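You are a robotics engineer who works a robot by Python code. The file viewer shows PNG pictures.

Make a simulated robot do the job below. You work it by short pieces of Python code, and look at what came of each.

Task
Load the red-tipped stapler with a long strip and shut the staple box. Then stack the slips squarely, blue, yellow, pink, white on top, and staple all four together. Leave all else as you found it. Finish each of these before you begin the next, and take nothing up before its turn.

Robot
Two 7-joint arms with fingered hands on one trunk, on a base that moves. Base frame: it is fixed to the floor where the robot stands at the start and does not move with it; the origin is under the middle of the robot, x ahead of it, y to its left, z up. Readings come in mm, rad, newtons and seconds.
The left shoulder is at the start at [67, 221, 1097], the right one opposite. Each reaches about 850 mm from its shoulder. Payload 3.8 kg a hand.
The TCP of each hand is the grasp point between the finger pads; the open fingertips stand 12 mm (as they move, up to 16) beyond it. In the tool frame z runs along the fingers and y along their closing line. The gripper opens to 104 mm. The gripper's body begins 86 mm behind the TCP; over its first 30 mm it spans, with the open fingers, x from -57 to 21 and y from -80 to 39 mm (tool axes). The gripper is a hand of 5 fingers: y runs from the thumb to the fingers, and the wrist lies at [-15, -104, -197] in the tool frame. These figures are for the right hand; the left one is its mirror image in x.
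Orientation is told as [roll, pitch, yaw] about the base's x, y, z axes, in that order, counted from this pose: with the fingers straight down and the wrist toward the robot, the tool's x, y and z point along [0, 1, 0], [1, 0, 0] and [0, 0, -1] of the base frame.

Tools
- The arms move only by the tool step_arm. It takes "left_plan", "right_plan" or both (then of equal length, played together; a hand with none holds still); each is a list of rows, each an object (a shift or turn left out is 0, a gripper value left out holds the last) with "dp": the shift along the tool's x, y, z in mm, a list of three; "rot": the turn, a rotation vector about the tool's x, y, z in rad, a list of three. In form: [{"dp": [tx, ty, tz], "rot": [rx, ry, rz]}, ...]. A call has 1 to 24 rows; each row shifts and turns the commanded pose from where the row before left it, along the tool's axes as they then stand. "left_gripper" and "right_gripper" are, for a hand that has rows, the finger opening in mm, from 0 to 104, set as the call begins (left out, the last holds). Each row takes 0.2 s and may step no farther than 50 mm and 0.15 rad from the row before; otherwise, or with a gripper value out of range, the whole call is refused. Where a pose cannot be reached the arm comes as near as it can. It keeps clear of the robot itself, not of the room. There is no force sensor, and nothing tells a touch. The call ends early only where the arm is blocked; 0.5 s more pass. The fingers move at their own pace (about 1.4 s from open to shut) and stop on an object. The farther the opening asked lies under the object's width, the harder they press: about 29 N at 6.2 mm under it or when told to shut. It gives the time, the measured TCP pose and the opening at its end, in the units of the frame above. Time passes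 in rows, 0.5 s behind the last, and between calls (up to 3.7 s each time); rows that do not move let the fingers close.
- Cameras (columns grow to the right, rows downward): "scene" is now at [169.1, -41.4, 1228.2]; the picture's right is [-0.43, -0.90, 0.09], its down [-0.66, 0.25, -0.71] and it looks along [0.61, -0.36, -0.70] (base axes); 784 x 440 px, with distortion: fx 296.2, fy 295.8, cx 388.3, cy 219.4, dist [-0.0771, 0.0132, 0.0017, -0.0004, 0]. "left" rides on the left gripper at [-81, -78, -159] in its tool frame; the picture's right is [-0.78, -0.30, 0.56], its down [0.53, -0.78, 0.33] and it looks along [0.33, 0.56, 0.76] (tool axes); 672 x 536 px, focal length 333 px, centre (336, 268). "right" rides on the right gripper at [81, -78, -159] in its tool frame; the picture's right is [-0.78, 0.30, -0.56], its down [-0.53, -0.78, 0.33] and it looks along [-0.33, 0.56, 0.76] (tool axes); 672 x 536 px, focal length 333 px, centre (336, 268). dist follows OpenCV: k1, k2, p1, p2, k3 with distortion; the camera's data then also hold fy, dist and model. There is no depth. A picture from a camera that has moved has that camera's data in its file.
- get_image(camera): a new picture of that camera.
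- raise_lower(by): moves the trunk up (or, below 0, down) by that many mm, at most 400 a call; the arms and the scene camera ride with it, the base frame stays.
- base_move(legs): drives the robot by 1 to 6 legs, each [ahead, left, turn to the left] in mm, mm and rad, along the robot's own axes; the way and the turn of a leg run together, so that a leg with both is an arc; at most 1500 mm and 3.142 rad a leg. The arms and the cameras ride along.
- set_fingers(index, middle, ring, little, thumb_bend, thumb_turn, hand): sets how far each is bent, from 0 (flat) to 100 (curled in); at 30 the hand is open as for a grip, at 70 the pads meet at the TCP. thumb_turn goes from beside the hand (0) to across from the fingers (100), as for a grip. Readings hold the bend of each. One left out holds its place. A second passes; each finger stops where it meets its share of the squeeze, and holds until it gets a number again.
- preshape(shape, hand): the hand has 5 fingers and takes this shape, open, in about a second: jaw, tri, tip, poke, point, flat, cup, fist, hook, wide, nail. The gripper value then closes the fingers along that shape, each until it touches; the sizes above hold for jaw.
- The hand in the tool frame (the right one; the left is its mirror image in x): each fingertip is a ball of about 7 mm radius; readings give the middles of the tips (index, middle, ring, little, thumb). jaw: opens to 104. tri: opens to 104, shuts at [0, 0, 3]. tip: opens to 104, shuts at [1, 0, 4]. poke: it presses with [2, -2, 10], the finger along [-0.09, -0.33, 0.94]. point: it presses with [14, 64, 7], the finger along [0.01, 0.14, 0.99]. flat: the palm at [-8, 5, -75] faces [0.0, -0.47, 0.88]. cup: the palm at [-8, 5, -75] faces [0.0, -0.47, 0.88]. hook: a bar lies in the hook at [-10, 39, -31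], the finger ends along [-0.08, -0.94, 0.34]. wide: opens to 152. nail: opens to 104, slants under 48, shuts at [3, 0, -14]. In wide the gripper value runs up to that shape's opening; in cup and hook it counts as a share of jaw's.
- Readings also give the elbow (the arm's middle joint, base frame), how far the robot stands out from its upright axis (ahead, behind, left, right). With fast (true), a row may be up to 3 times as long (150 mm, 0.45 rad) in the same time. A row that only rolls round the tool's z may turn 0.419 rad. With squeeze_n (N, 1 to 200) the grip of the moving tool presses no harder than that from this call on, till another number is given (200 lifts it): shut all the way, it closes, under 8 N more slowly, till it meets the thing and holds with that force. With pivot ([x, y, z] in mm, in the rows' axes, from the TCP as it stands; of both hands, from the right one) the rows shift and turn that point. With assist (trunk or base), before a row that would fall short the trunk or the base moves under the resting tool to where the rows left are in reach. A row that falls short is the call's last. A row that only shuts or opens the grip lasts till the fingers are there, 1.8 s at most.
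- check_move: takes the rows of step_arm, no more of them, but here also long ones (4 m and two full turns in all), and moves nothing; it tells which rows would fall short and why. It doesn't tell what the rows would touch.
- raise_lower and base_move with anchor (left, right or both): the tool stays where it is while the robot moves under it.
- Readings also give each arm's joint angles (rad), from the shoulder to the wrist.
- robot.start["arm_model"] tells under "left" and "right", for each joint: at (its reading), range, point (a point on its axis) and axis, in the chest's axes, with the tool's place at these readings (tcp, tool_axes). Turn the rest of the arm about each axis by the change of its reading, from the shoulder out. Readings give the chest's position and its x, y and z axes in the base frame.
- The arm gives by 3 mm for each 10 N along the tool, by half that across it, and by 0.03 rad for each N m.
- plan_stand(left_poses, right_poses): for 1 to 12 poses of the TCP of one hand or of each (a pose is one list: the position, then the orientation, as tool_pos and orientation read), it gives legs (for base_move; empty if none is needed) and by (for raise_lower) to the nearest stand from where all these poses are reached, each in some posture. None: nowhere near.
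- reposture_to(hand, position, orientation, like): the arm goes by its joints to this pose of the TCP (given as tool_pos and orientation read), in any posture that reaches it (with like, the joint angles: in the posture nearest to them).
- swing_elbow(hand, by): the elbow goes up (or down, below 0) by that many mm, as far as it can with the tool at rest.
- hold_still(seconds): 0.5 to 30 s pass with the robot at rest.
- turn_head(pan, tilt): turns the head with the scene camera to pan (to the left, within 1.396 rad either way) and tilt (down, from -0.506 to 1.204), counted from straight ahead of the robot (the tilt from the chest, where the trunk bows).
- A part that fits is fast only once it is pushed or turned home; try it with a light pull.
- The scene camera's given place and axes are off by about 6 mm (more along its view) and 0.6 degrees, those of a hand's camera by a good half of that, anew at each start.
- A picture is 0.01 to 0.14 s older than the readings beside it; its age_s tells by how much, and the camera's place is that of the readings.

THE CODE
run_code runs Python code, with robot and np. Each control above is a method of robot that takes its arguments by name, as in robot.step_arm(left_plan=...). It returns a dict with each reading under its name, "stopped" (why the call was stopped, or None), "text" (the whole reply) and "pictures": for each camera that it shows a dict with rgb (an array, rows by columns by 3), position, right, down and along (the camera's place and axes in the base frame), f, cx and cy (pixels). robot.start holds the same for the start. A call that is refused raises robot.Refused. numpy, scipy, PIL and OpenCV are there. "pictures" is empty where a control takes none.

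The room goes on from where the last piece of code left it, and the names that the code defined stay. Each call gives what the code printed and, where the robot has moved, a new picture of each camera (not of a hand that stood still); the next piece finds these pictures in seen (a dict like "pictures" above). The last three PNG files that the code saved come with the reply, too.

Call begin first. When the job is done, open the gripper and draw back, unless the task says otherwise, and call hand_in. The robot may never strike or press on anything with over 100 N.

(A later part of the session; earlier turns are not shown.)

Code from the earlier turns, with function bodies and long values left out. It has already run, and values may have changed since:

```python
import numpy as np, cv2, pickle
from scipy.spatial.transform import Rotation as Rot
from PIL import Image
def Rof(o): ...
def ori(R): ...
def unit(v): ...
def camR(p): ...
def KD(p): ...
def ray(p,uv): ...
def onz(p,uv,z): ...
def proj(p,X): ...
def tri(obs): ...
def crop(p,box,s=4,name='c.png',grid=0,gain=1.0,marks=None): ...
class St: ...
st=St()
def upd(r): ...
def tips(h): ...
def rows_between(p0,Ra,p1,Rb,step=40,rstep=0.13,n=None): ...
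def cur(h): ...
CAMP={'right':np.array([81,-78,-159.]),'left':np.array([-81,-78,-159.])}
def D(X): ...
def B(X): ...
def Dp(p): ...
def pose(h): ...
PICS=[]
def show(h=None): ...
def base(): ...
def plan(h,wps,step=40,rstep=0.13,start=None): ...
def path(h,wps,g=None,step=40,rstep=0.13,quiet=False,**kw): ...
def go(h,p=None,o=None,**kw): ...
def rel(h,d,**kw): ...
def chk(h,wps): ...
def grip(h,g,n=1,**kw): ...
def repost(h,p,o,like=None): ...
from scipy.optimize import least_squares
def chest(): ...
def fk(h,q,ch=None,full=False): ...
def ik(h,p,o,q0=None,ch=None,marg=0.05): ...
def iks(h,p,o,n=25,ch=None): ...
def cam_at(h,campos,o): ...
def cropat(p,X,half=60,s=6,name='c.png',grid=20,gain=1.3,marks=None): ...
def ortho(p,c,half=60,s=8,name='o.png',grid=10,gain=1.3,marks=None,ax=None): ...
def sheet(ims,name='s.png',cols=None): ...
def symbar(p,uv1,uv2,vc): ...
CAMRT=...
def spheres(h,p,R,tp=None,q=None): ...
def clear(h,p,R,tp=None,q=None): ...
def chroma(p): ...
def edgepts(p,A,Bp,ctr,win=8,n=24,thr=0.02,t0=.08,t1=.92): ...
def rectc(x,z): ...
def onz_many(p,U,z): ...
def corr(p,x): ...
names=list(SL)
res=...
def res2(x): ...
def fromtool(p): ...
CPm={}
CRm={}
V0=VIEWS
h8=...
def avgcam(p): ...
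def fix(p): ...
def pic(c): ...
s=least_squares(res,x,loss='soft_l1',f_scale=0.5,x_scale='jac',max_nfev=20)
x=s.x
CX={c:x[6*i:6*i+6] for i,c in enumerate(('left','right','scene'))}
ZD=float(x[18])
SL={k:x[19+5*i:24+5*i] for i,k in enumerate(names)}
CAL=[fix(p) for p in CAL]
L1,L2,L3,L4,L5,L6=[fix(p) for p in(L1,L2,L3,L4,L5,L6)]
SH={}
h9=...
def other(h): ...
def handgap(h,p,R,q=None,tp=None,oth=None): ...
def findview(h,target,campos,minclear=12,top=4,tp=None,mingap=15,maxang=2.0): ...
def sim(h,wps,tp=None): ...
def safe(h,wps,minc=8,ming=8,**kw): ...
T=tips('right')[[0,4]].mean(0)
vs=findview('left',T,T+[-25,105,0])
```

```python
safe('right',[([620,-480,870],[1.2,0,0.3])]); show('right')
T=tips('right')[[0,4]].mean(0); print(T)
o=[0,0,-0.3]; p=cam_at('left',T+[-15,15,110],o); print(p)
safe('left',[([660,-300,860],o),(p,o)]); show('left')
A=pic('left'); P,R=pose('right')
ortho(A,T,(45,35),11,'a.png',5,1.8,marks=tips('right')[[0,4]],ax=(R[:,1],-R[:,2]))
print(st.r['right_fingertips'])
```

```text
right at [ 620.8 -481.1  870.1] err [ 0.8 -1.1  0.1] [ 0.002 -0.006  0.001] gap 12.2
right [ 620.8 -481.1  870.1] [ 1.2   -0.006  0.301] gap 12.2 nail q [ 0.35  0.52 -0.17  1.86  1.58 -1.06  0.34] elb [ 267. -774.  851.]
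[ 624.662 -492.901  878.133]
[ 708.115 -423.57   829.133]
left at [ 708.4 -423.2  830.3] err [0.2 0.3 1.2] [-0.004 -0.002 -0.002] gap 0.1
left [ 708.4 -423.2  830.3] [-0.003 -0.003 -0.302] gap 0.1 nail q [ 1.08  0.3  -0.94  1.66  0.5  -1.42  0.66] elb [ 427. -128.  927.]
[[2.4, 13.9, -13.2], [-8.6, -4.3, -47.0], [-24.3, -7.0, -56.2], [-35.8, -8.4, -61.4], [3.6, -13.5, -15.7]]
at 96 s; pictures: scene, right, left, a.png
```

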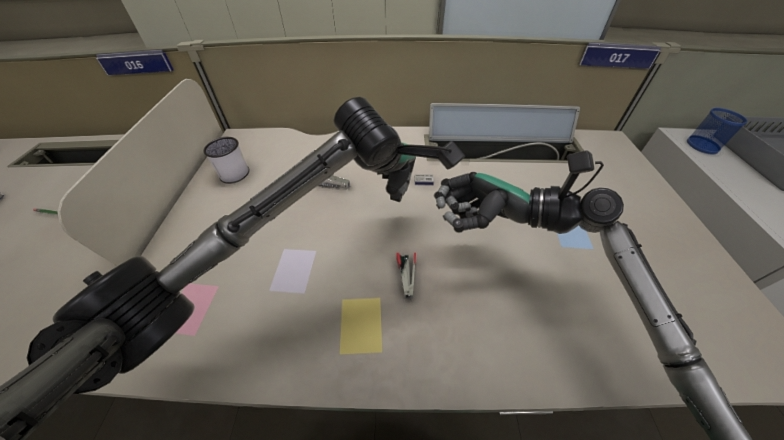

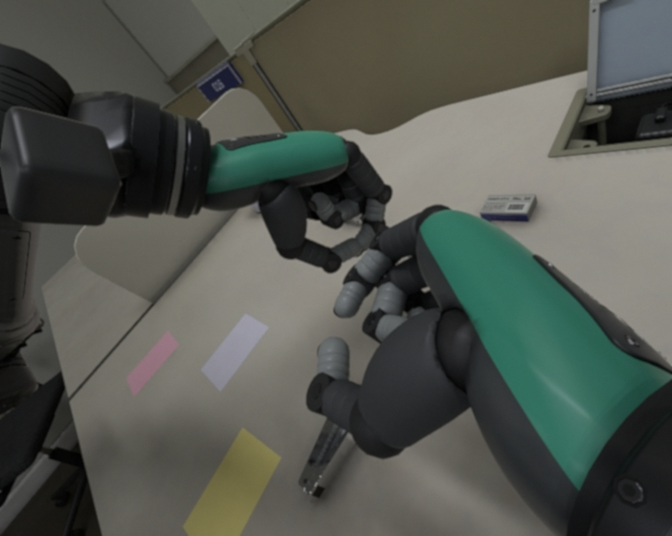

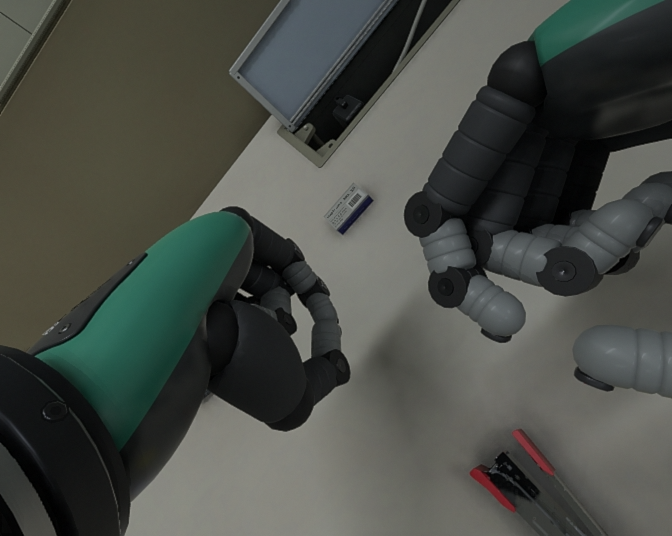

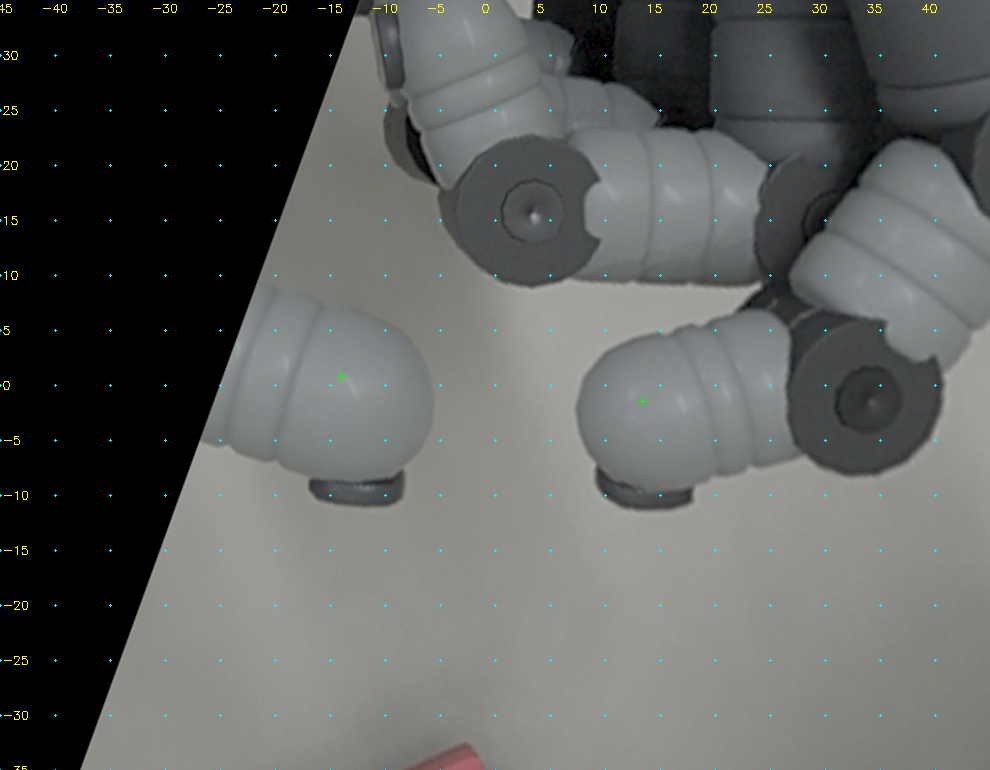

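```python
rel('left',[-15,-5,10])
out=[]
for shp,g in (('tip',25),('tip',8),('tri',25),('nail',0)):
    if st.r['right_shape']!=shp: upd(robot.preshape(shape=shp,hand='right'))
    grip('right',g); A=pic('left'); P,R=pose('right')
    out.append(ortho(A,P+R@[3,0,0],(40,30),8,None,5,1.8,marks=tips('right')[[0,4]],ax=(R[:,1],-R[:,2]))); print(st.r['right_fingertips'])
sheet(out,'a.png',2)
```

```text
left at [ 692.1 -429.8  841.5] err [-1.  -1.2  2.4] [-0.004 -0.003 -0.002] gap 0.1
right gap 23.5 bend [61.0, 93.0, 95.0, 96.0, 61.0, 100.0] pos [ 620.6 -481.2  870. ]
[[-0.2, 18.1, 3.7], [-8.6, -4.3, -47.0], [-24.6, -7.3, -55.1], [-35.8, -8.4, -61.4], [-0.4, -19.9, 3.7]]
right gap 8.2 bend [71.0, 94.0, 96.0, 97.0, 67.0, 100.0] pos [ 620.6 -481.2  870. ]
[[2.3, 5.9, 2.8], [-8.5, -4.2, -47.5], [-25.3, -6.8, -55.4], [-35.6, -7.8, -63.0], [0.0, -7.0, 1.0]]
right gap 20.4 bend [64.0, 64.0, 96.0, 97.0, 63.0, 100.0] pos [ 620.6 -481.2  870. ]
[[8.9, 14.6, 2.7], [-9.4, 16.1, 2.8], [-24.7, -7.2, -57.1], [-35.4, -8.7, -63.2], [1.0, -13.0, 0.8]]
right gap 0.0 bend [76.0, 93.0, 95.0, 96.0, 52.0, 100.0] pos [ 620.6 -481.2  870. ]
[[3.8, 5.0, -12.0], [-9.8, -4.2, -47.4], [-25.3, -7.3, -55.9], [-35.5, -8.2, -62.0], [2.4, -7.1, -14.6]]
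at 113 s; pictures: scene, right, left, a.png
```

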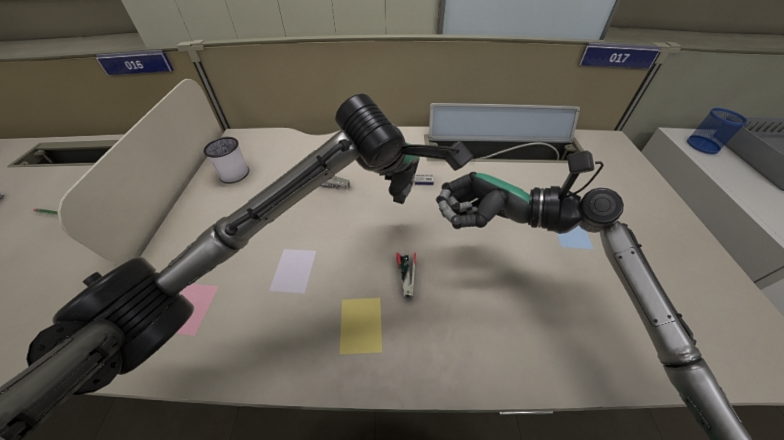

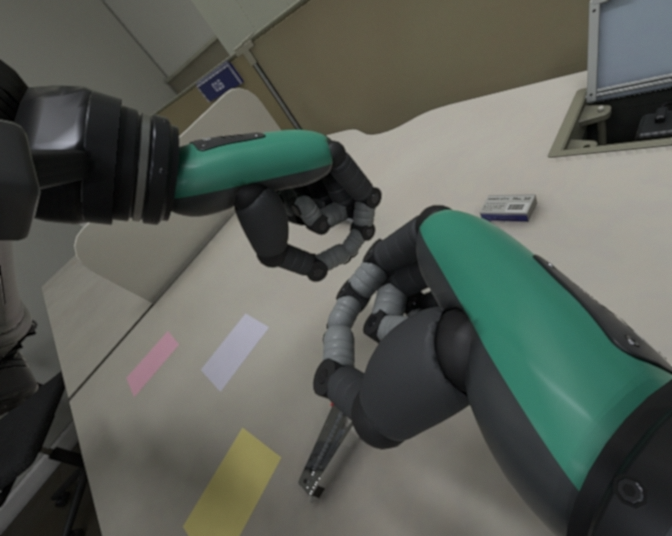

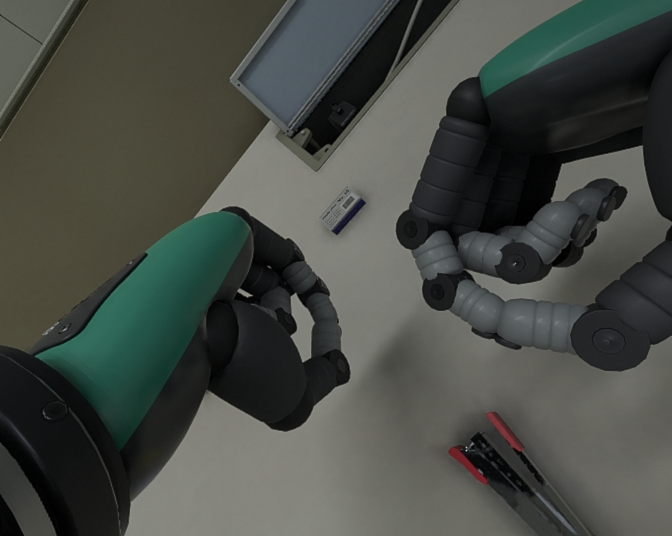

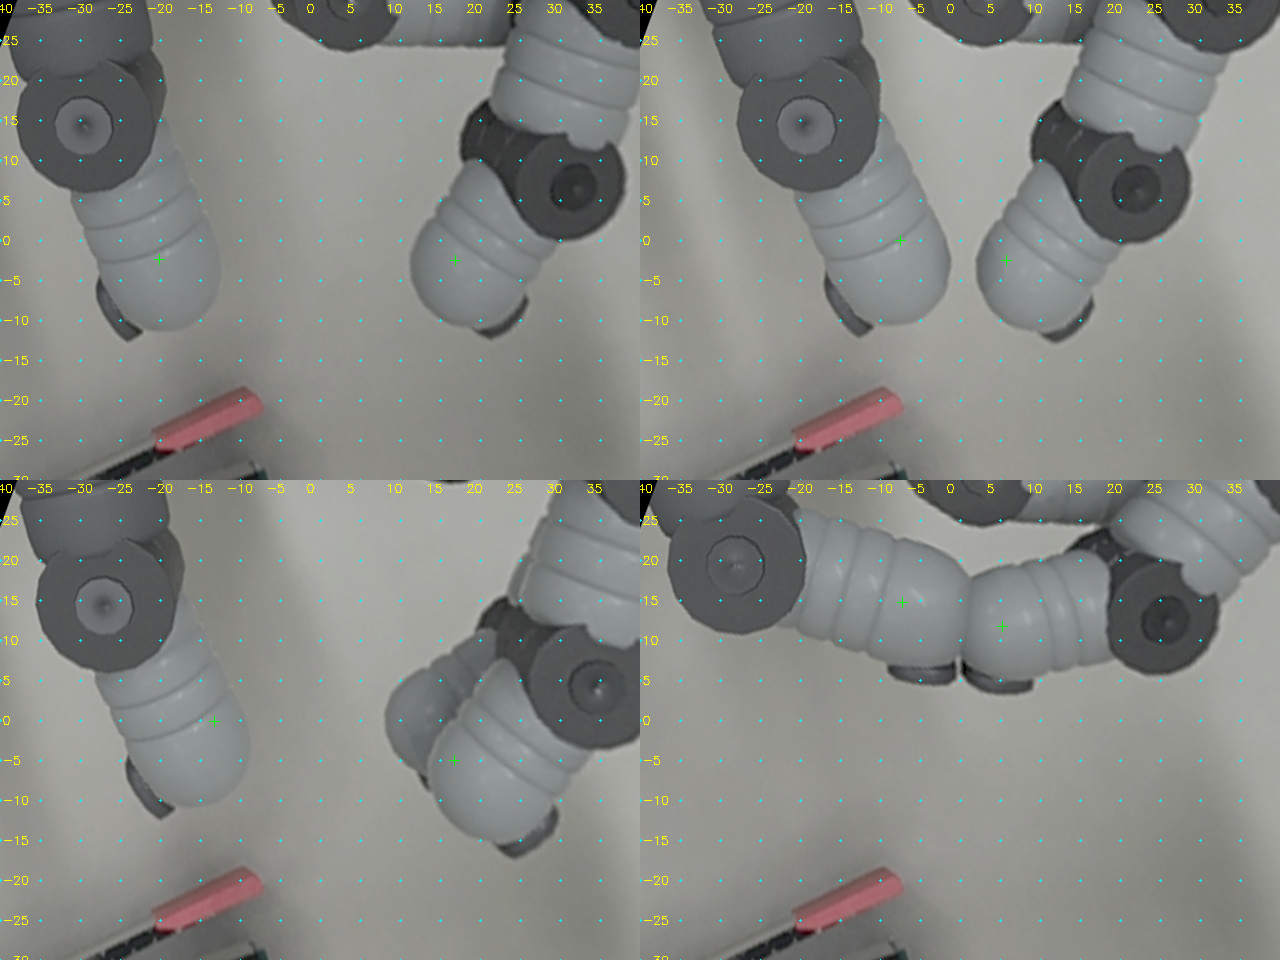

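```python
upd(robot.preshape(shape='tip',hand='right'))
for g in (40,25,12,25):
    r=grip('right',g); print('   ',r['time'],np.array(r['right_fingertips'])[[0,4]].ravel())
    for i in range(2):
        r=upd(robot.hold_still(seconds=0.5)); print('   ',r['time'],r['right_finger_gap'],np.array(r['right_fingertips'])[[0,4]].ravel())
grip('right',42,3)
safe('left',[([660,-300,860],[0,0,-0.3])])
BOX0=np.array([837.2,-482.5,755.5])
safe('right',[([720,-500,860],[0.3,0,0.1]),([837,-492,800],[0,0,0])]); show('right')
A=pic('right'); ortho(A,[837,-482,761],40,10,'a.png',marks=[[849.7,-460.5,761],[824.7,-460.5,761],[824.7,-504.4,761],[849.7,-504.4,761]])
```

```text
right gap 35.0 bend [61.0, 93.0, 96.0, 97.0, 57.0, 100.0] pos [ 620.6 -481.2  870. ]
    117.7 [  1.4  19.7   3.1  -0.2 -20.9   2.8]
    118.3 39.6 [ -0.4  26.3   4.4   0.3 -27.9   3.4]
    118.9 39.6 [ -0.4  26.3   4.4   0.3 -27.9   3.4]
right gap 25.0 bend [60.0, 93.0, 95.0, 96.0, 60.0, 100.0] pos [ 620.6 -481.2  870. ]
    120.3 [ -0.8  20.6   3.9   0.5 -19.9   3.3]
    121.0 25.7 [  0.7  20.6   4.3   0.5 -19.9   3.3]
    121.6 25.7 [  0.7  20.6   4.3   0.5 -19.9   3.3]
right gap 9.3 bend [66.0, 93.0, 95.0, 96.0, 66.0, 100.0] pos [ 620.6 -481.2  870. ]
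    123.2 [  1.2  12.4   4.2  -0.5 -12.9   3.2]
    123.8 9.9 [  1.4  13.6   3.6  -0.5 -13.7   3.4]
    124.4 9.9 [  1.4  13.6   3.6  -0.5 -13.7   3.4]
right gap 22.8 bend [60.0, 93.0, 95.0, 96.0, 61.0, 100.0] pos [ 620.6 -481.2  870. ]
    125.3 [ -0.6  18.6   4.1   0.2 -20.    2.8]
    125.9 23.1 [ -0.6  18.6   4.1   0.2 -20.    2.8]
    126.5 23.1 [ -0.6  18.6   4.1   0.2 -20.    2.8]
right gap 41.0 bend [53.0, 93.0, 95.0, 96.0, 54.0, 100.0] pos [ 620.6 -481.2  870. ]
left at [ 658.4 -297.   859.2] err [-1.6  3.  -0.8] [-0.004 -0.005 -0.002] gap 0.1
right at [ 838.4 -493.2  800.5] err [ 1.4 -1.2  0.5] [-0.     0.005  0.002] gap 41.1
right [ 838.4 -493.2  800.5] [-0.     0.005  0.002] gap 41.1 tip q [ 1.2   0.22 -0.83  1.11  0.43 -1.23  0.62] elb [ 453. -671.  955.]
at 132 s; pictures: scene, right, left, a.png
```

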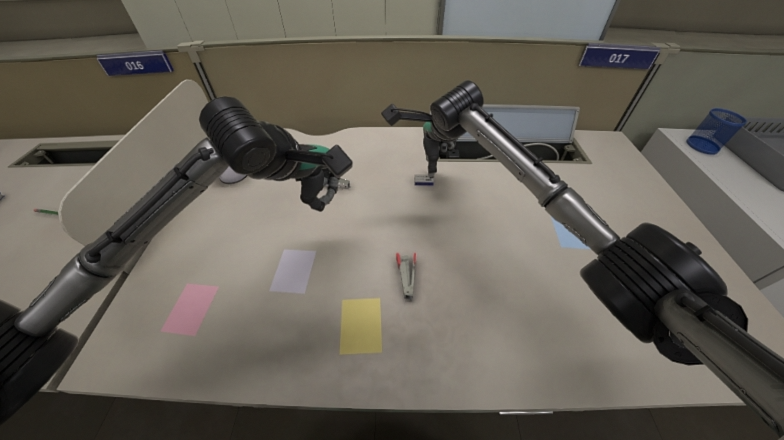

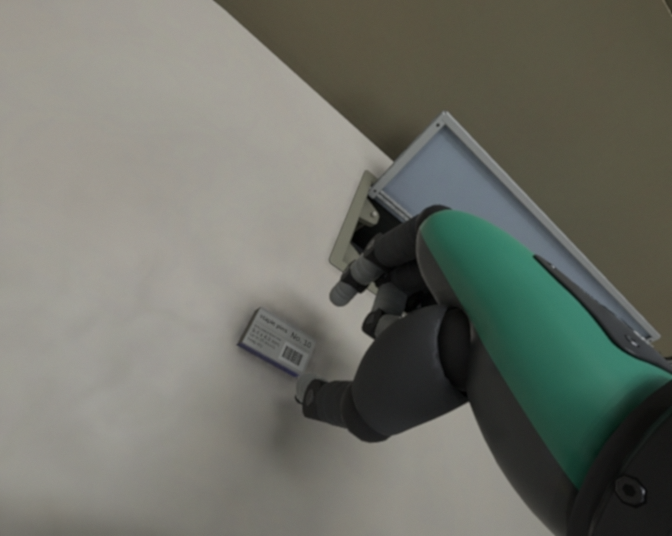

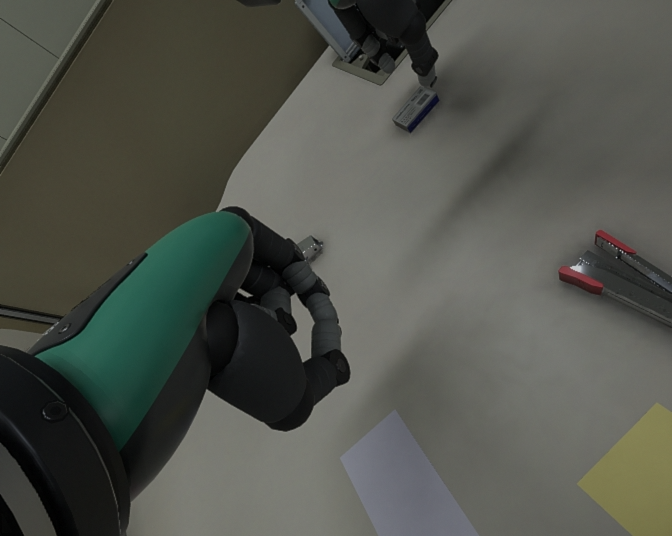

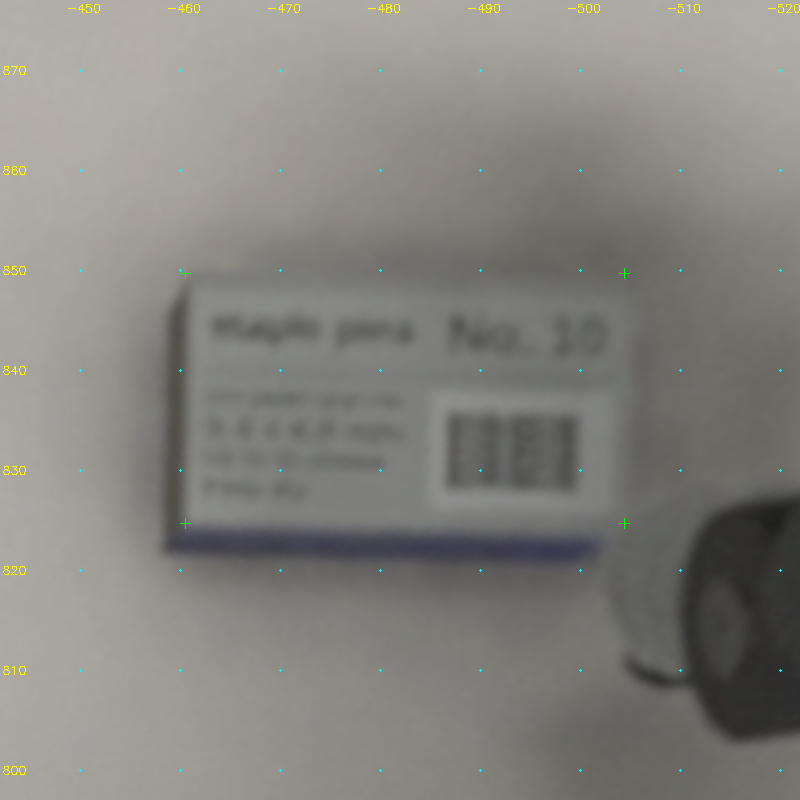

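```python
h10=r'''
def meas(h):
    return pic(h)['tcp']
def fine(h,p,o=None,tol=0.8,n=3,k=0.8,axes=(1,1,1),verbose=True,**kw):
    p=np.array(p,float); R=None if o is None else (Rof(o) if np.ndim(o)==1 else o)
    if R is None: R=cur(h)[1]
    if np.linalg.norm(pose(h)[0]-p)>4 or np.linalg.norm(Rot.from_matrix(R@pose(h)[1].T).as_rotvec())>0.02:
        if not go(h,p,R,quiet=True,**kw): return False
    for i in range(n+1):
        P,Rm=meas(h); e=(p-P)*axes
        if np.abs(e).max()<tol or i==n: break
        if not go(h,cur(h)[0]+k*e,R,quiet=True): return False
    if verbose: print(h,'fine',P.round(1),'err',(P-p).round(1),Rot.from_matrix(Rm@R.T).as_rotvec().round(3),'it',i,'cmd',cur(h)[0].round(1))
    return True
def grip(h,g,n=3,**kw):
    r=upd(robot.step_arm(**{h+'_plan':[{'dp':[0,0,0],'rot':[0,0,0]}]*n,h+'_gripper':float(g)},**kw))
    r=upd(robot.hold_still(seconds=0.5))
    print(h,'gap',r[h+'_finger_gap'],'idx',r[h+'_fingertips'][0],'thumb',r[h+'_fingertips'][4],'pos',pose(h)[0].round(1)); return r
'''
exec(h10); open('h10.py','w').write(h10)
fine('right',[837.2,-492,775],[0,0,0]); rel('right',[0,0,-11],step=6); fine('right',[837.2,-492,763.2],[0,0,0],tol=0.6)
grip('right',0,8,squeeze_n=7)
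A=pic('right'); ortho(A,[837,-482,761],40,10,'a.png',marks=[[849.7,-460.5,761],[824.7,-460.5,761],[824.7,-504.4,761],[849.7,-504.4,761]])
```

```text
right fine [ 836.8 -492.2  774.5] err [-0.4 -0.2 -0.5] [-0.001 -0.002  0.002] it 2 cmd [ 836.9 -492.4  774.4]
right at [ 837.3 -491.2  762.8] err [ 0.4  1.1 -0.6] [0.001 0.    0.004] gap 41.1
right fine [ 837.1 -492.6  763.6] err [-0.1 -0.6  0.4] [ 0.001 -0.001  0.001] it 3 cmd [ 836.1 -493.1  763.5]
right gap 19.7 idx [0.5, 15.5, 4.2] thumb [-0.2, -18.5, 3.5] pos [ 837.1 -492.3  763.4]
at 144 s; pictures: scene, right, a.png
```

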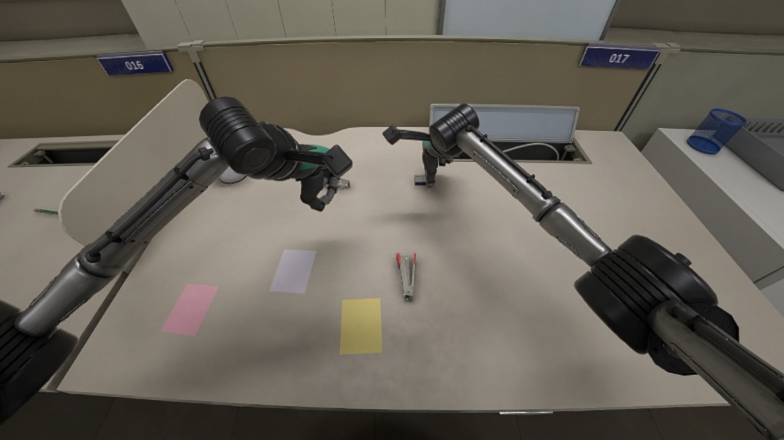

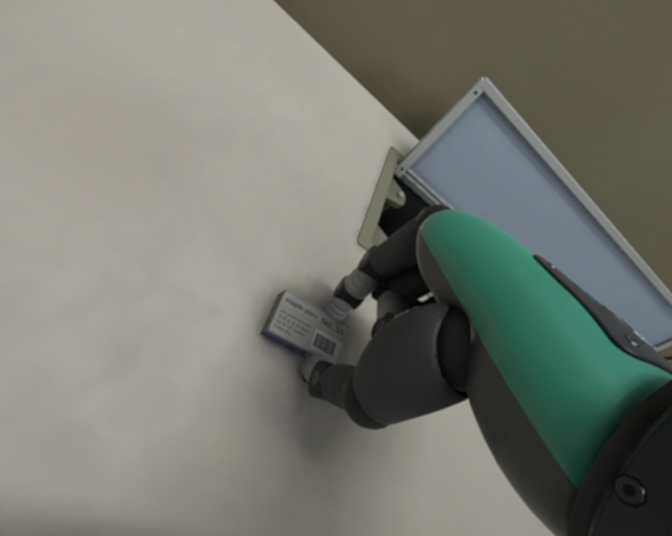

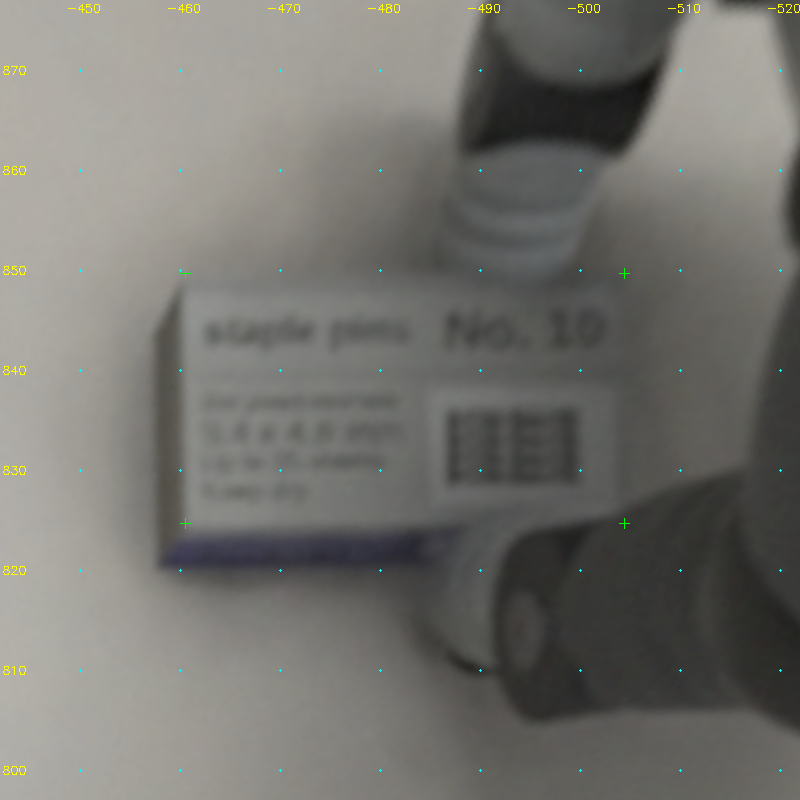

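```python
rel('right',[0,0,16],step=4)
A=pic('right'); P,R=A['tcp']; ortho(A,P+[0,10,-2.4],40,10,'a.png'); print(st.r['right_fingertips'],st.r['right_finger_gap'])
```

```text
right at [ 837.  -494.5  778.9] err [ 0.8 -1.4 -0.6] [ 0.002 -0.001  0.001] gap 19.8
[[0.5, 15.5, 4.2], [-7.6, -1.9, -58.3], [-25.4, -4.2, -65.6], [-37.1, -5.3, -70.5], [0.9, -18.4, 3.2]] 19.8
at 147 s; pictures: scene, right, a.png
```

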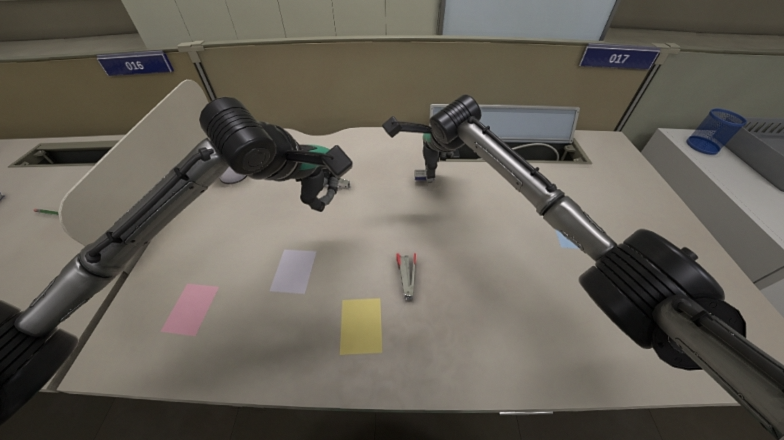

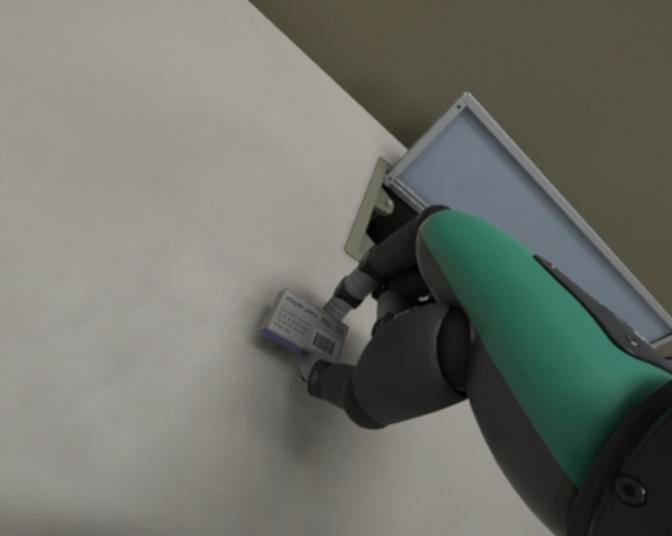

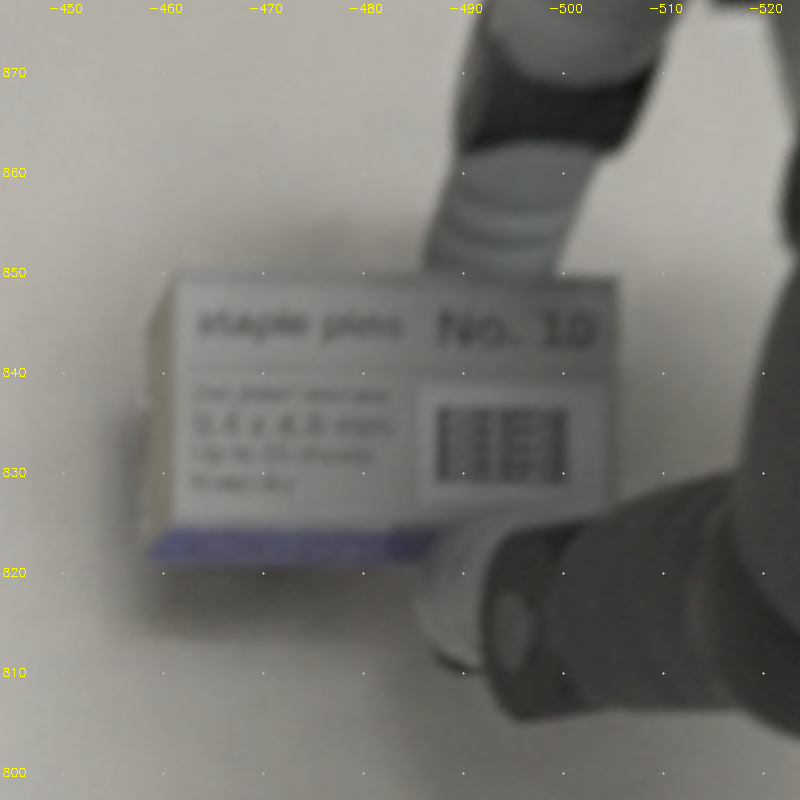

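```python
safe('right',[([830,-494,820],[0,0,0]),([700,-520,840],[0.6,0,0.1]),([640,-500,840],[1.3,0,0.2])],step=25,rstep=0.1); show('right')
P,R=pose('right'); T=P+R@[10,0,8]
o=[0,0,-0.3]; p=cam_at('left',T+[-35,40,115],o); print(p)
safe('left',[(p,o)]); show('left')
A=pic('left'); cropat(A,T,100,5,'a.png',gain=1.5)
```

```text
right at [ 640.4 -500.8  840.7] err [ 0.4 -0.8  0.7] [-0.005 -0.004  0.002] gap 18.1
right [ 640.4 -500.8  840.7] [ 1.294 -0.003  0.202] gap 18.1 tip q [ 0.3   0.52 -0.15  1.75  1.69 -0.96  0.23] elb [ 253. -774.  845.]
[ 701.763 -396.301  804.133]
left at [ 698.7 -394.8  804.6] err [-3.1  1.5  0.5] [-0.002  0.001 -0.003] gap 0.1
left [ 698.7 -394.8  804.6] [-0.002  0.    -0.303] gap 0.1 nail q [ 1.    0.39 -0.92  1.73  0.49 -1.38  0.64] elb [ 404. -100.  917.]
at 154 s; pictures: scene, right, left, a.png
```

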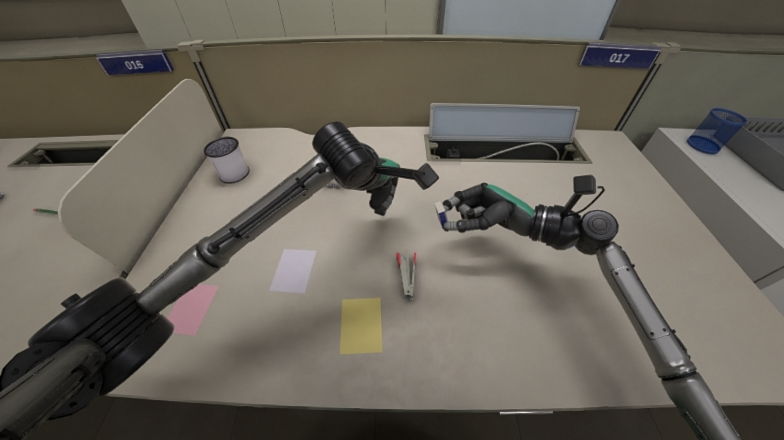

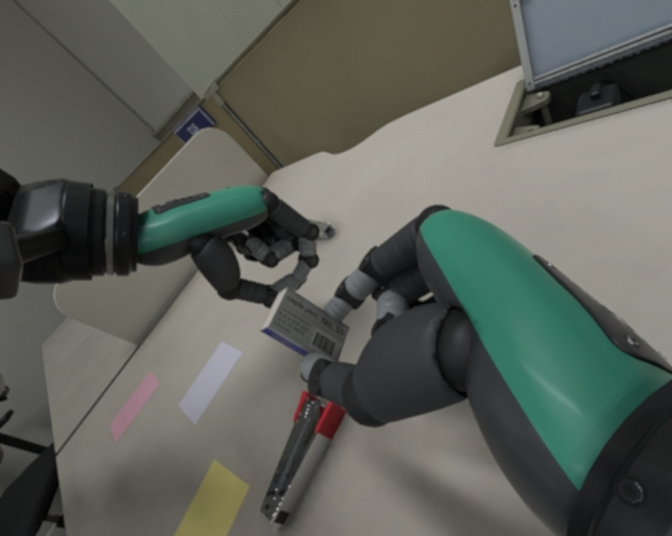

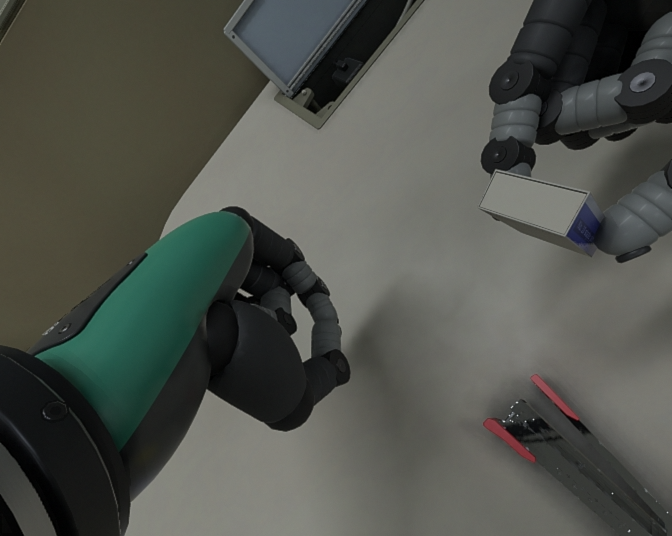

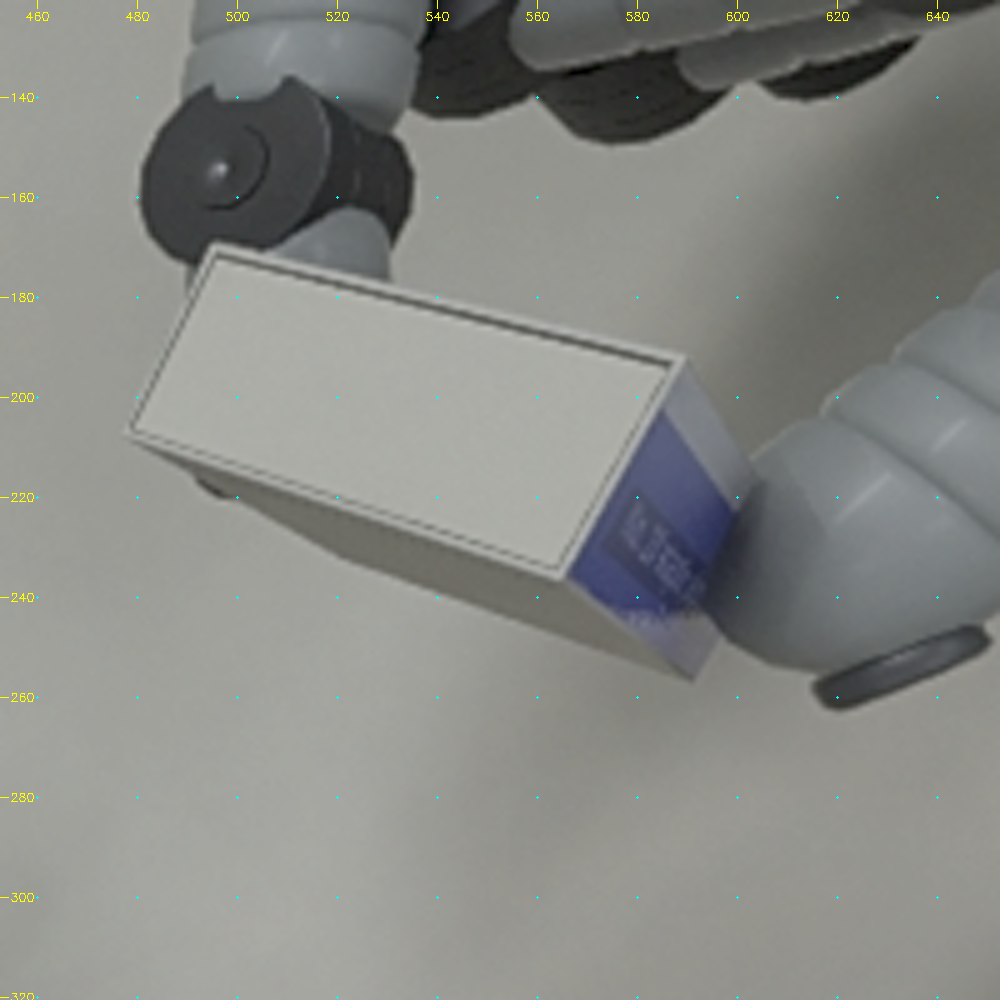

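```python
vs=findview('left',T,T+[-85,75,50],minclear=30); 
for v in vs: print(v)
v=vs[0]; safe('left',[(v[1],v[2])],minc=25)
A=pic('left'); cropat(A,T,100,5,'a.png',gain=1.5)
```

```text
(0.7, array([ 712. , -412.4,  785.3]), array([-0.011, -0.43 , -0.502]), (480, 130), 37, 74, array([ 0.79,  0.53, -0.93,  1.82,  0.25, -0.78,  0.62]))
(0.71, array([ 724.7, -411.6,  805.8]), array([ 0.189, -0.455, -0.669]), (480, 130), 57, 75, array([ 0.86,  0.54, -0.98,  1.83,  0.22, -0.78,  0.5 ]))
(0.75, array([ 734.8, -414.7,  827.6]), array([ 0.393, -0.449, -0.839]), (480, 130), 77, 76, array([ 0.94,  0.55, -1.04,  1.83,  0.2 , -0.78,  0.39]))
(0.77, array([ 713.5, -416. ,  787.3]), array([ 0.375, -0.089, -0.989]), (340, 100), 40, 44, array([ 1.07,  0.47, -1.1 ,  1.71,  0.58, -1.01,  0.01]))
left at [ 709.1 -411.6  786.3] err [-2.9  0.8  1. ] [-0.002  0.002 -0.001] gap 0.1
at 158 s; pictures: scene, left, a.png
```

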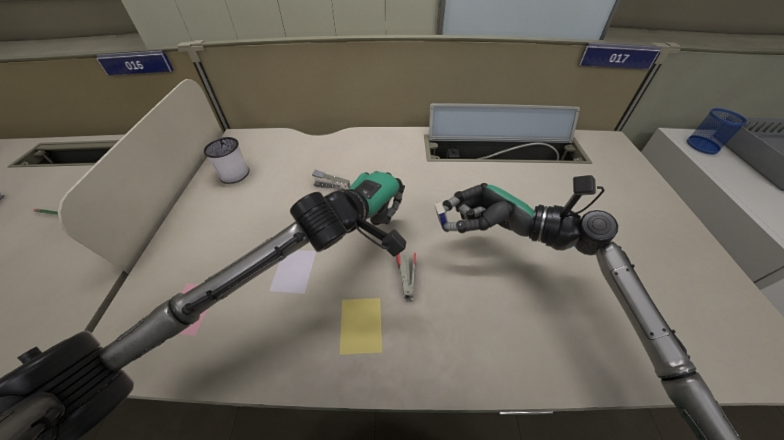

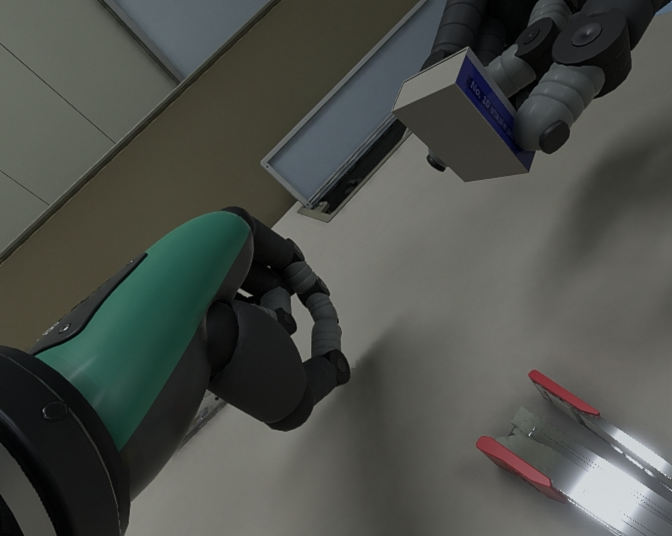

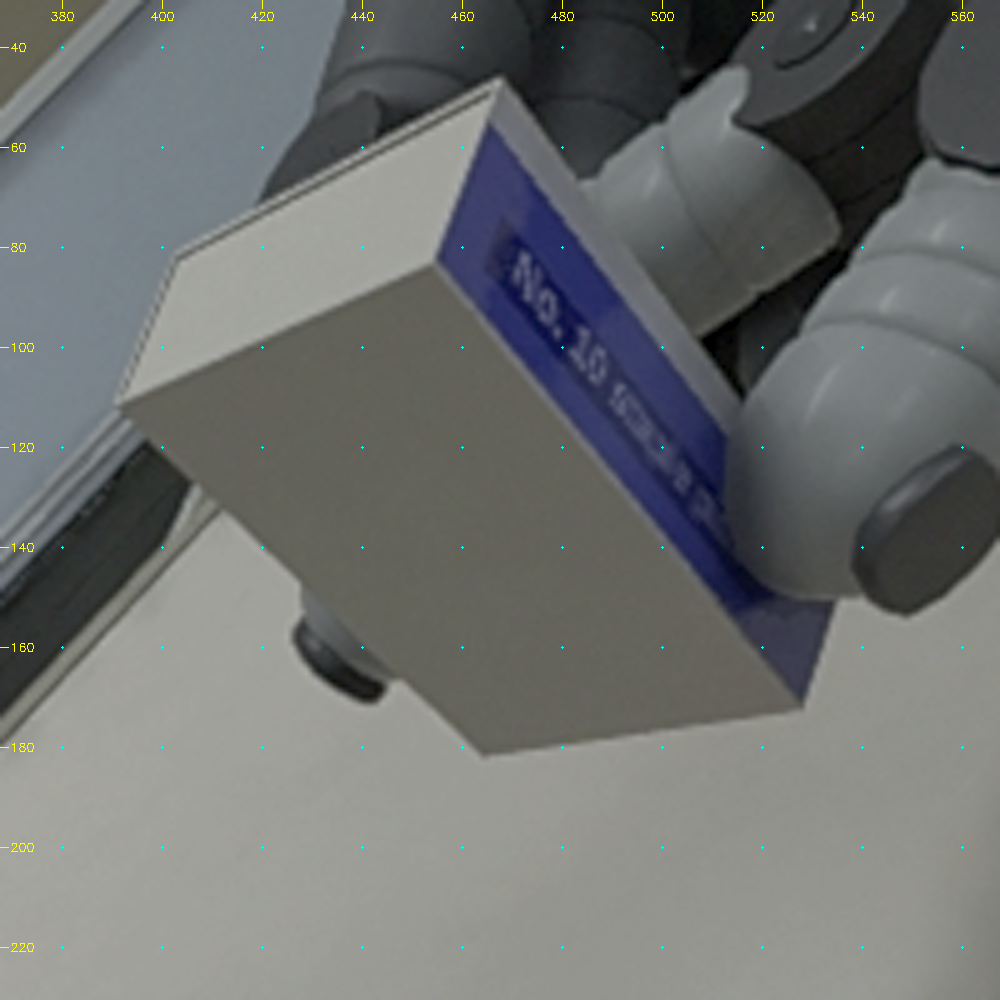

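```python
h11=r'''
def boxpts(c,R,dims=(44,25,11)):
    return np.array([c+R@(np.array([i,j,k])*np.array(dims)/2) for i in(-1,1) for j in(-1,1) for k in(-1,1)])
def wire(p,segs,box=None,s=5,name='a.png',gain=1.5,grid=20,half=70):
    segs=[np.array(g,float) for g in segs]
    if box is None:
        u=proj(p,np.mean(np.vstack(segs),0))[0]; box=(u[0]-half,u[1]-half,u[0]+half,u[1]+half)
    c=crop(p,box,s,None,grid,gain); x0=max(int(box[0]),0);y0=max(int(box[1]),0)
    for g in segs:
        U=((proj(p,g)-[x0,y0]+.5)*s).round().astype(np.int32); cv2.polylines(c,[U],False,(0,255,0),1)
    if name: Image.fromarray(c).save(name)
    return c
def boxsegs(c,R,dims=(44,25,11)):
    P=boxpts(c,R,dims); return [P[[a,b]] for a in range(8) for b in range(a) if bin(a^b).count('1')==1]
def fitpose(obs,c0,R0_,free=(1,1,1,1,1,1),w=0.02):
    """obs: (pic, model point, uv)"""
    free=np.array(free,bool)
    def mk(y):
        x=np.zeros(6);x[free]=y;return c0+x[:3],Rot.from_rotvec(x[3:]/50).as_matrix()@R0_
    def f(y):
        c,R=mk(y); return np.r_[np.concatenate([proj(p,c+R@np.array(m,float))[0]-uv for p,m,uv in obs]),w*y]
    s=least_squares(f,np.zeros(free.sum())); print('px res',np.abs(s.fun[:2*len(obs)]).max().round(2)); return mk(s.x)
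'''
exec(h11); open('h11.py','w').write(h11)
P,R=pose('right')
c,Rb=fitpose([(A,(22,-12.5,-5.5),(467.3,45.8)),(A,(22,-12.5,5.5),(454.5,83)),(A,(22,12.5,5.5),(390.6,111.5)),(A,(22,12.5,-5.5),(402,82)),(A,(-22,-12.5,5.5),(528,172.3)),(A,(-22,12.5,5.5),(464.3,182))],P+R@[10,0,8],R)
BT=(R.T@(c-P),R.T@Rb); print(BT[0],Rot.from_matrix(BT[1]).as_rotvec())
safe('left',[([690,-300,850],[-0.3,-0.3,-0.3])])
safe('right',[([680,-520,860],[0,0,0.0])],step=25,rstep=0.1)
upd(robot.preshape(shape='poke',hand='left')); upd(robot.hold_still(seconds=0.5)); print(st.r['left_fingertips'],st.r['left_bend'])
A=pic('right'); P,R=A['tcp']; wire(A,boxsegs(P+R@BT[0],R@BT[1]),s=6)
```

```text
px res 1.72
[11.622 -0.204  8.147] [-0.001 -0.018  0.005]
left at [ 686.6 -299.2  850.8] err [-3.4  0.8  0.8] [-0.006 -0.006 -0.004] gap 0.1
right at [ 682.1 -521.2  859.9] err [ 2.1 -1.2 -0.1] [-0.004  0.    -0.001] gap 18.1
[[-2.3, 1.0, 2.8], [8.3, -3.4, -46.9], [25.7, -7.2, -55.1], [36.4, -9.1, -62.6], [-6.8, -2.8, -40.5]] [71.0, 93.0, 95.0, 96.0, 100.0, 100.0]
at 166 s; pictures: scene, right, left, a.png
```

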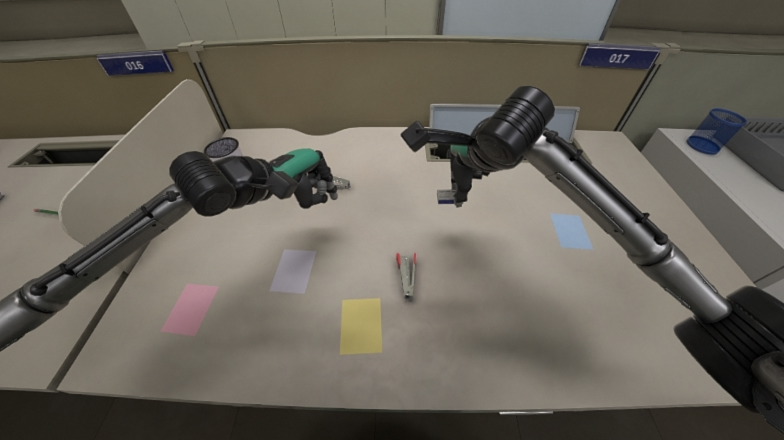

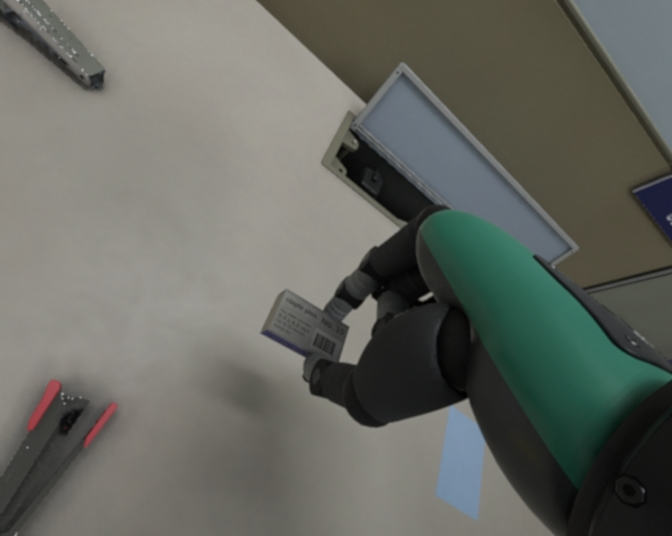

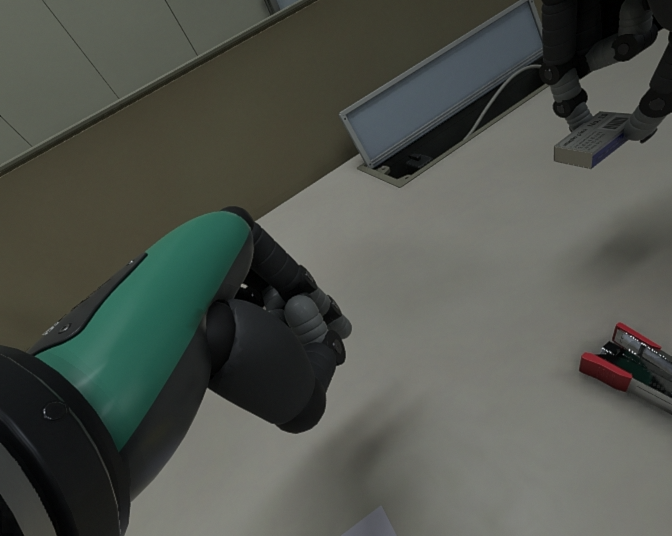

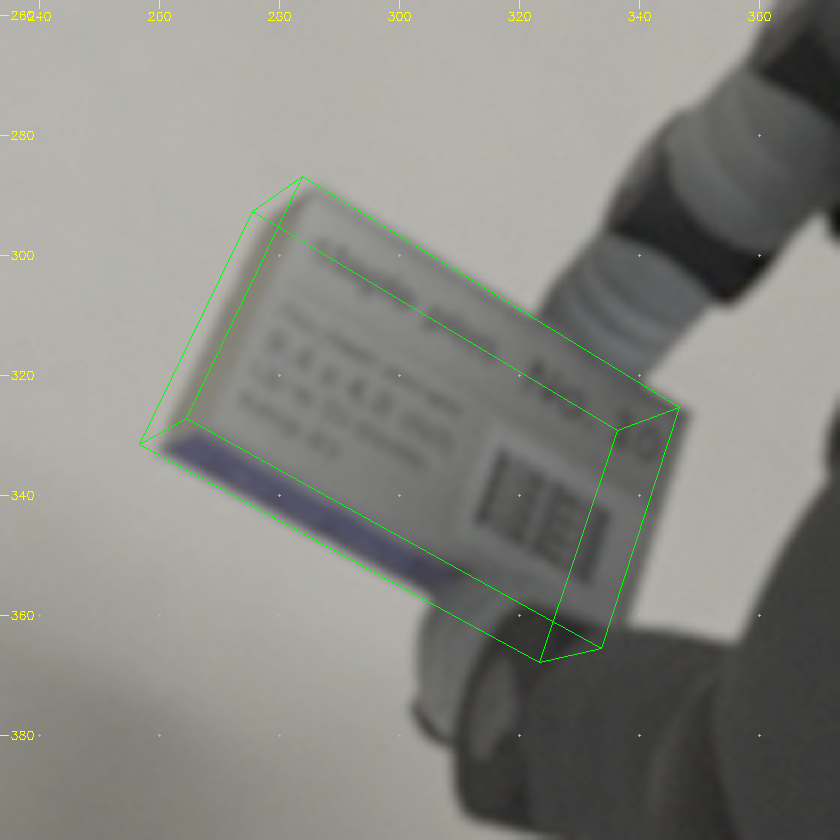

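```python
BT=(np.array([9.8,0,8.0]),np.eye(3))
upd(robot.preshape(shape='point',hand='left')); upd(robot.hold_still(seconds=0.5)); print(st.r['left_fingertips'],st.r['left_bend'])
yaw=0.3
go('right',[720,-500,880],[0,0,yaw])
P,R=meas('right'); ax=R[:,0]; end=P+R@(BT[0]+[22,0,0])
RL=Rof([-np.pi/2,0,yaw]); ft=np.array(st.r['left_fingertips'][0])
p=end+ax*(7+25)-RL@ft; print(end,p)
w=[(p+ax*50+[0,0,10],RL),(p,RL)]; print(sim('left',w))
```

```text
[[-14.4, 62.5, 0.4], [9.8, -6.8, -57.0], [24.5, -9.6, -61.9], [36.1, -11.0, -67.0], [-18.3, 30.9, -27.2]] [29.0, 100.0, 100.0, 100.0, 99.0, 87.0]
right at [ 722.4 -499.7  880.7] err [2.4 0.3 0.7] [-0.004 -0.001  0.004] gap 18.1
[ 712.535 -469.668  872.351] [ 643.119 -457.227  857.841]
(0.0, -2.2, 48.3, array([ 0.14,  0.25, -0.5 ,  1.94,  0.56, -0.2 ,  1.2 ]))
at 169 s; pictures: scene, right
```

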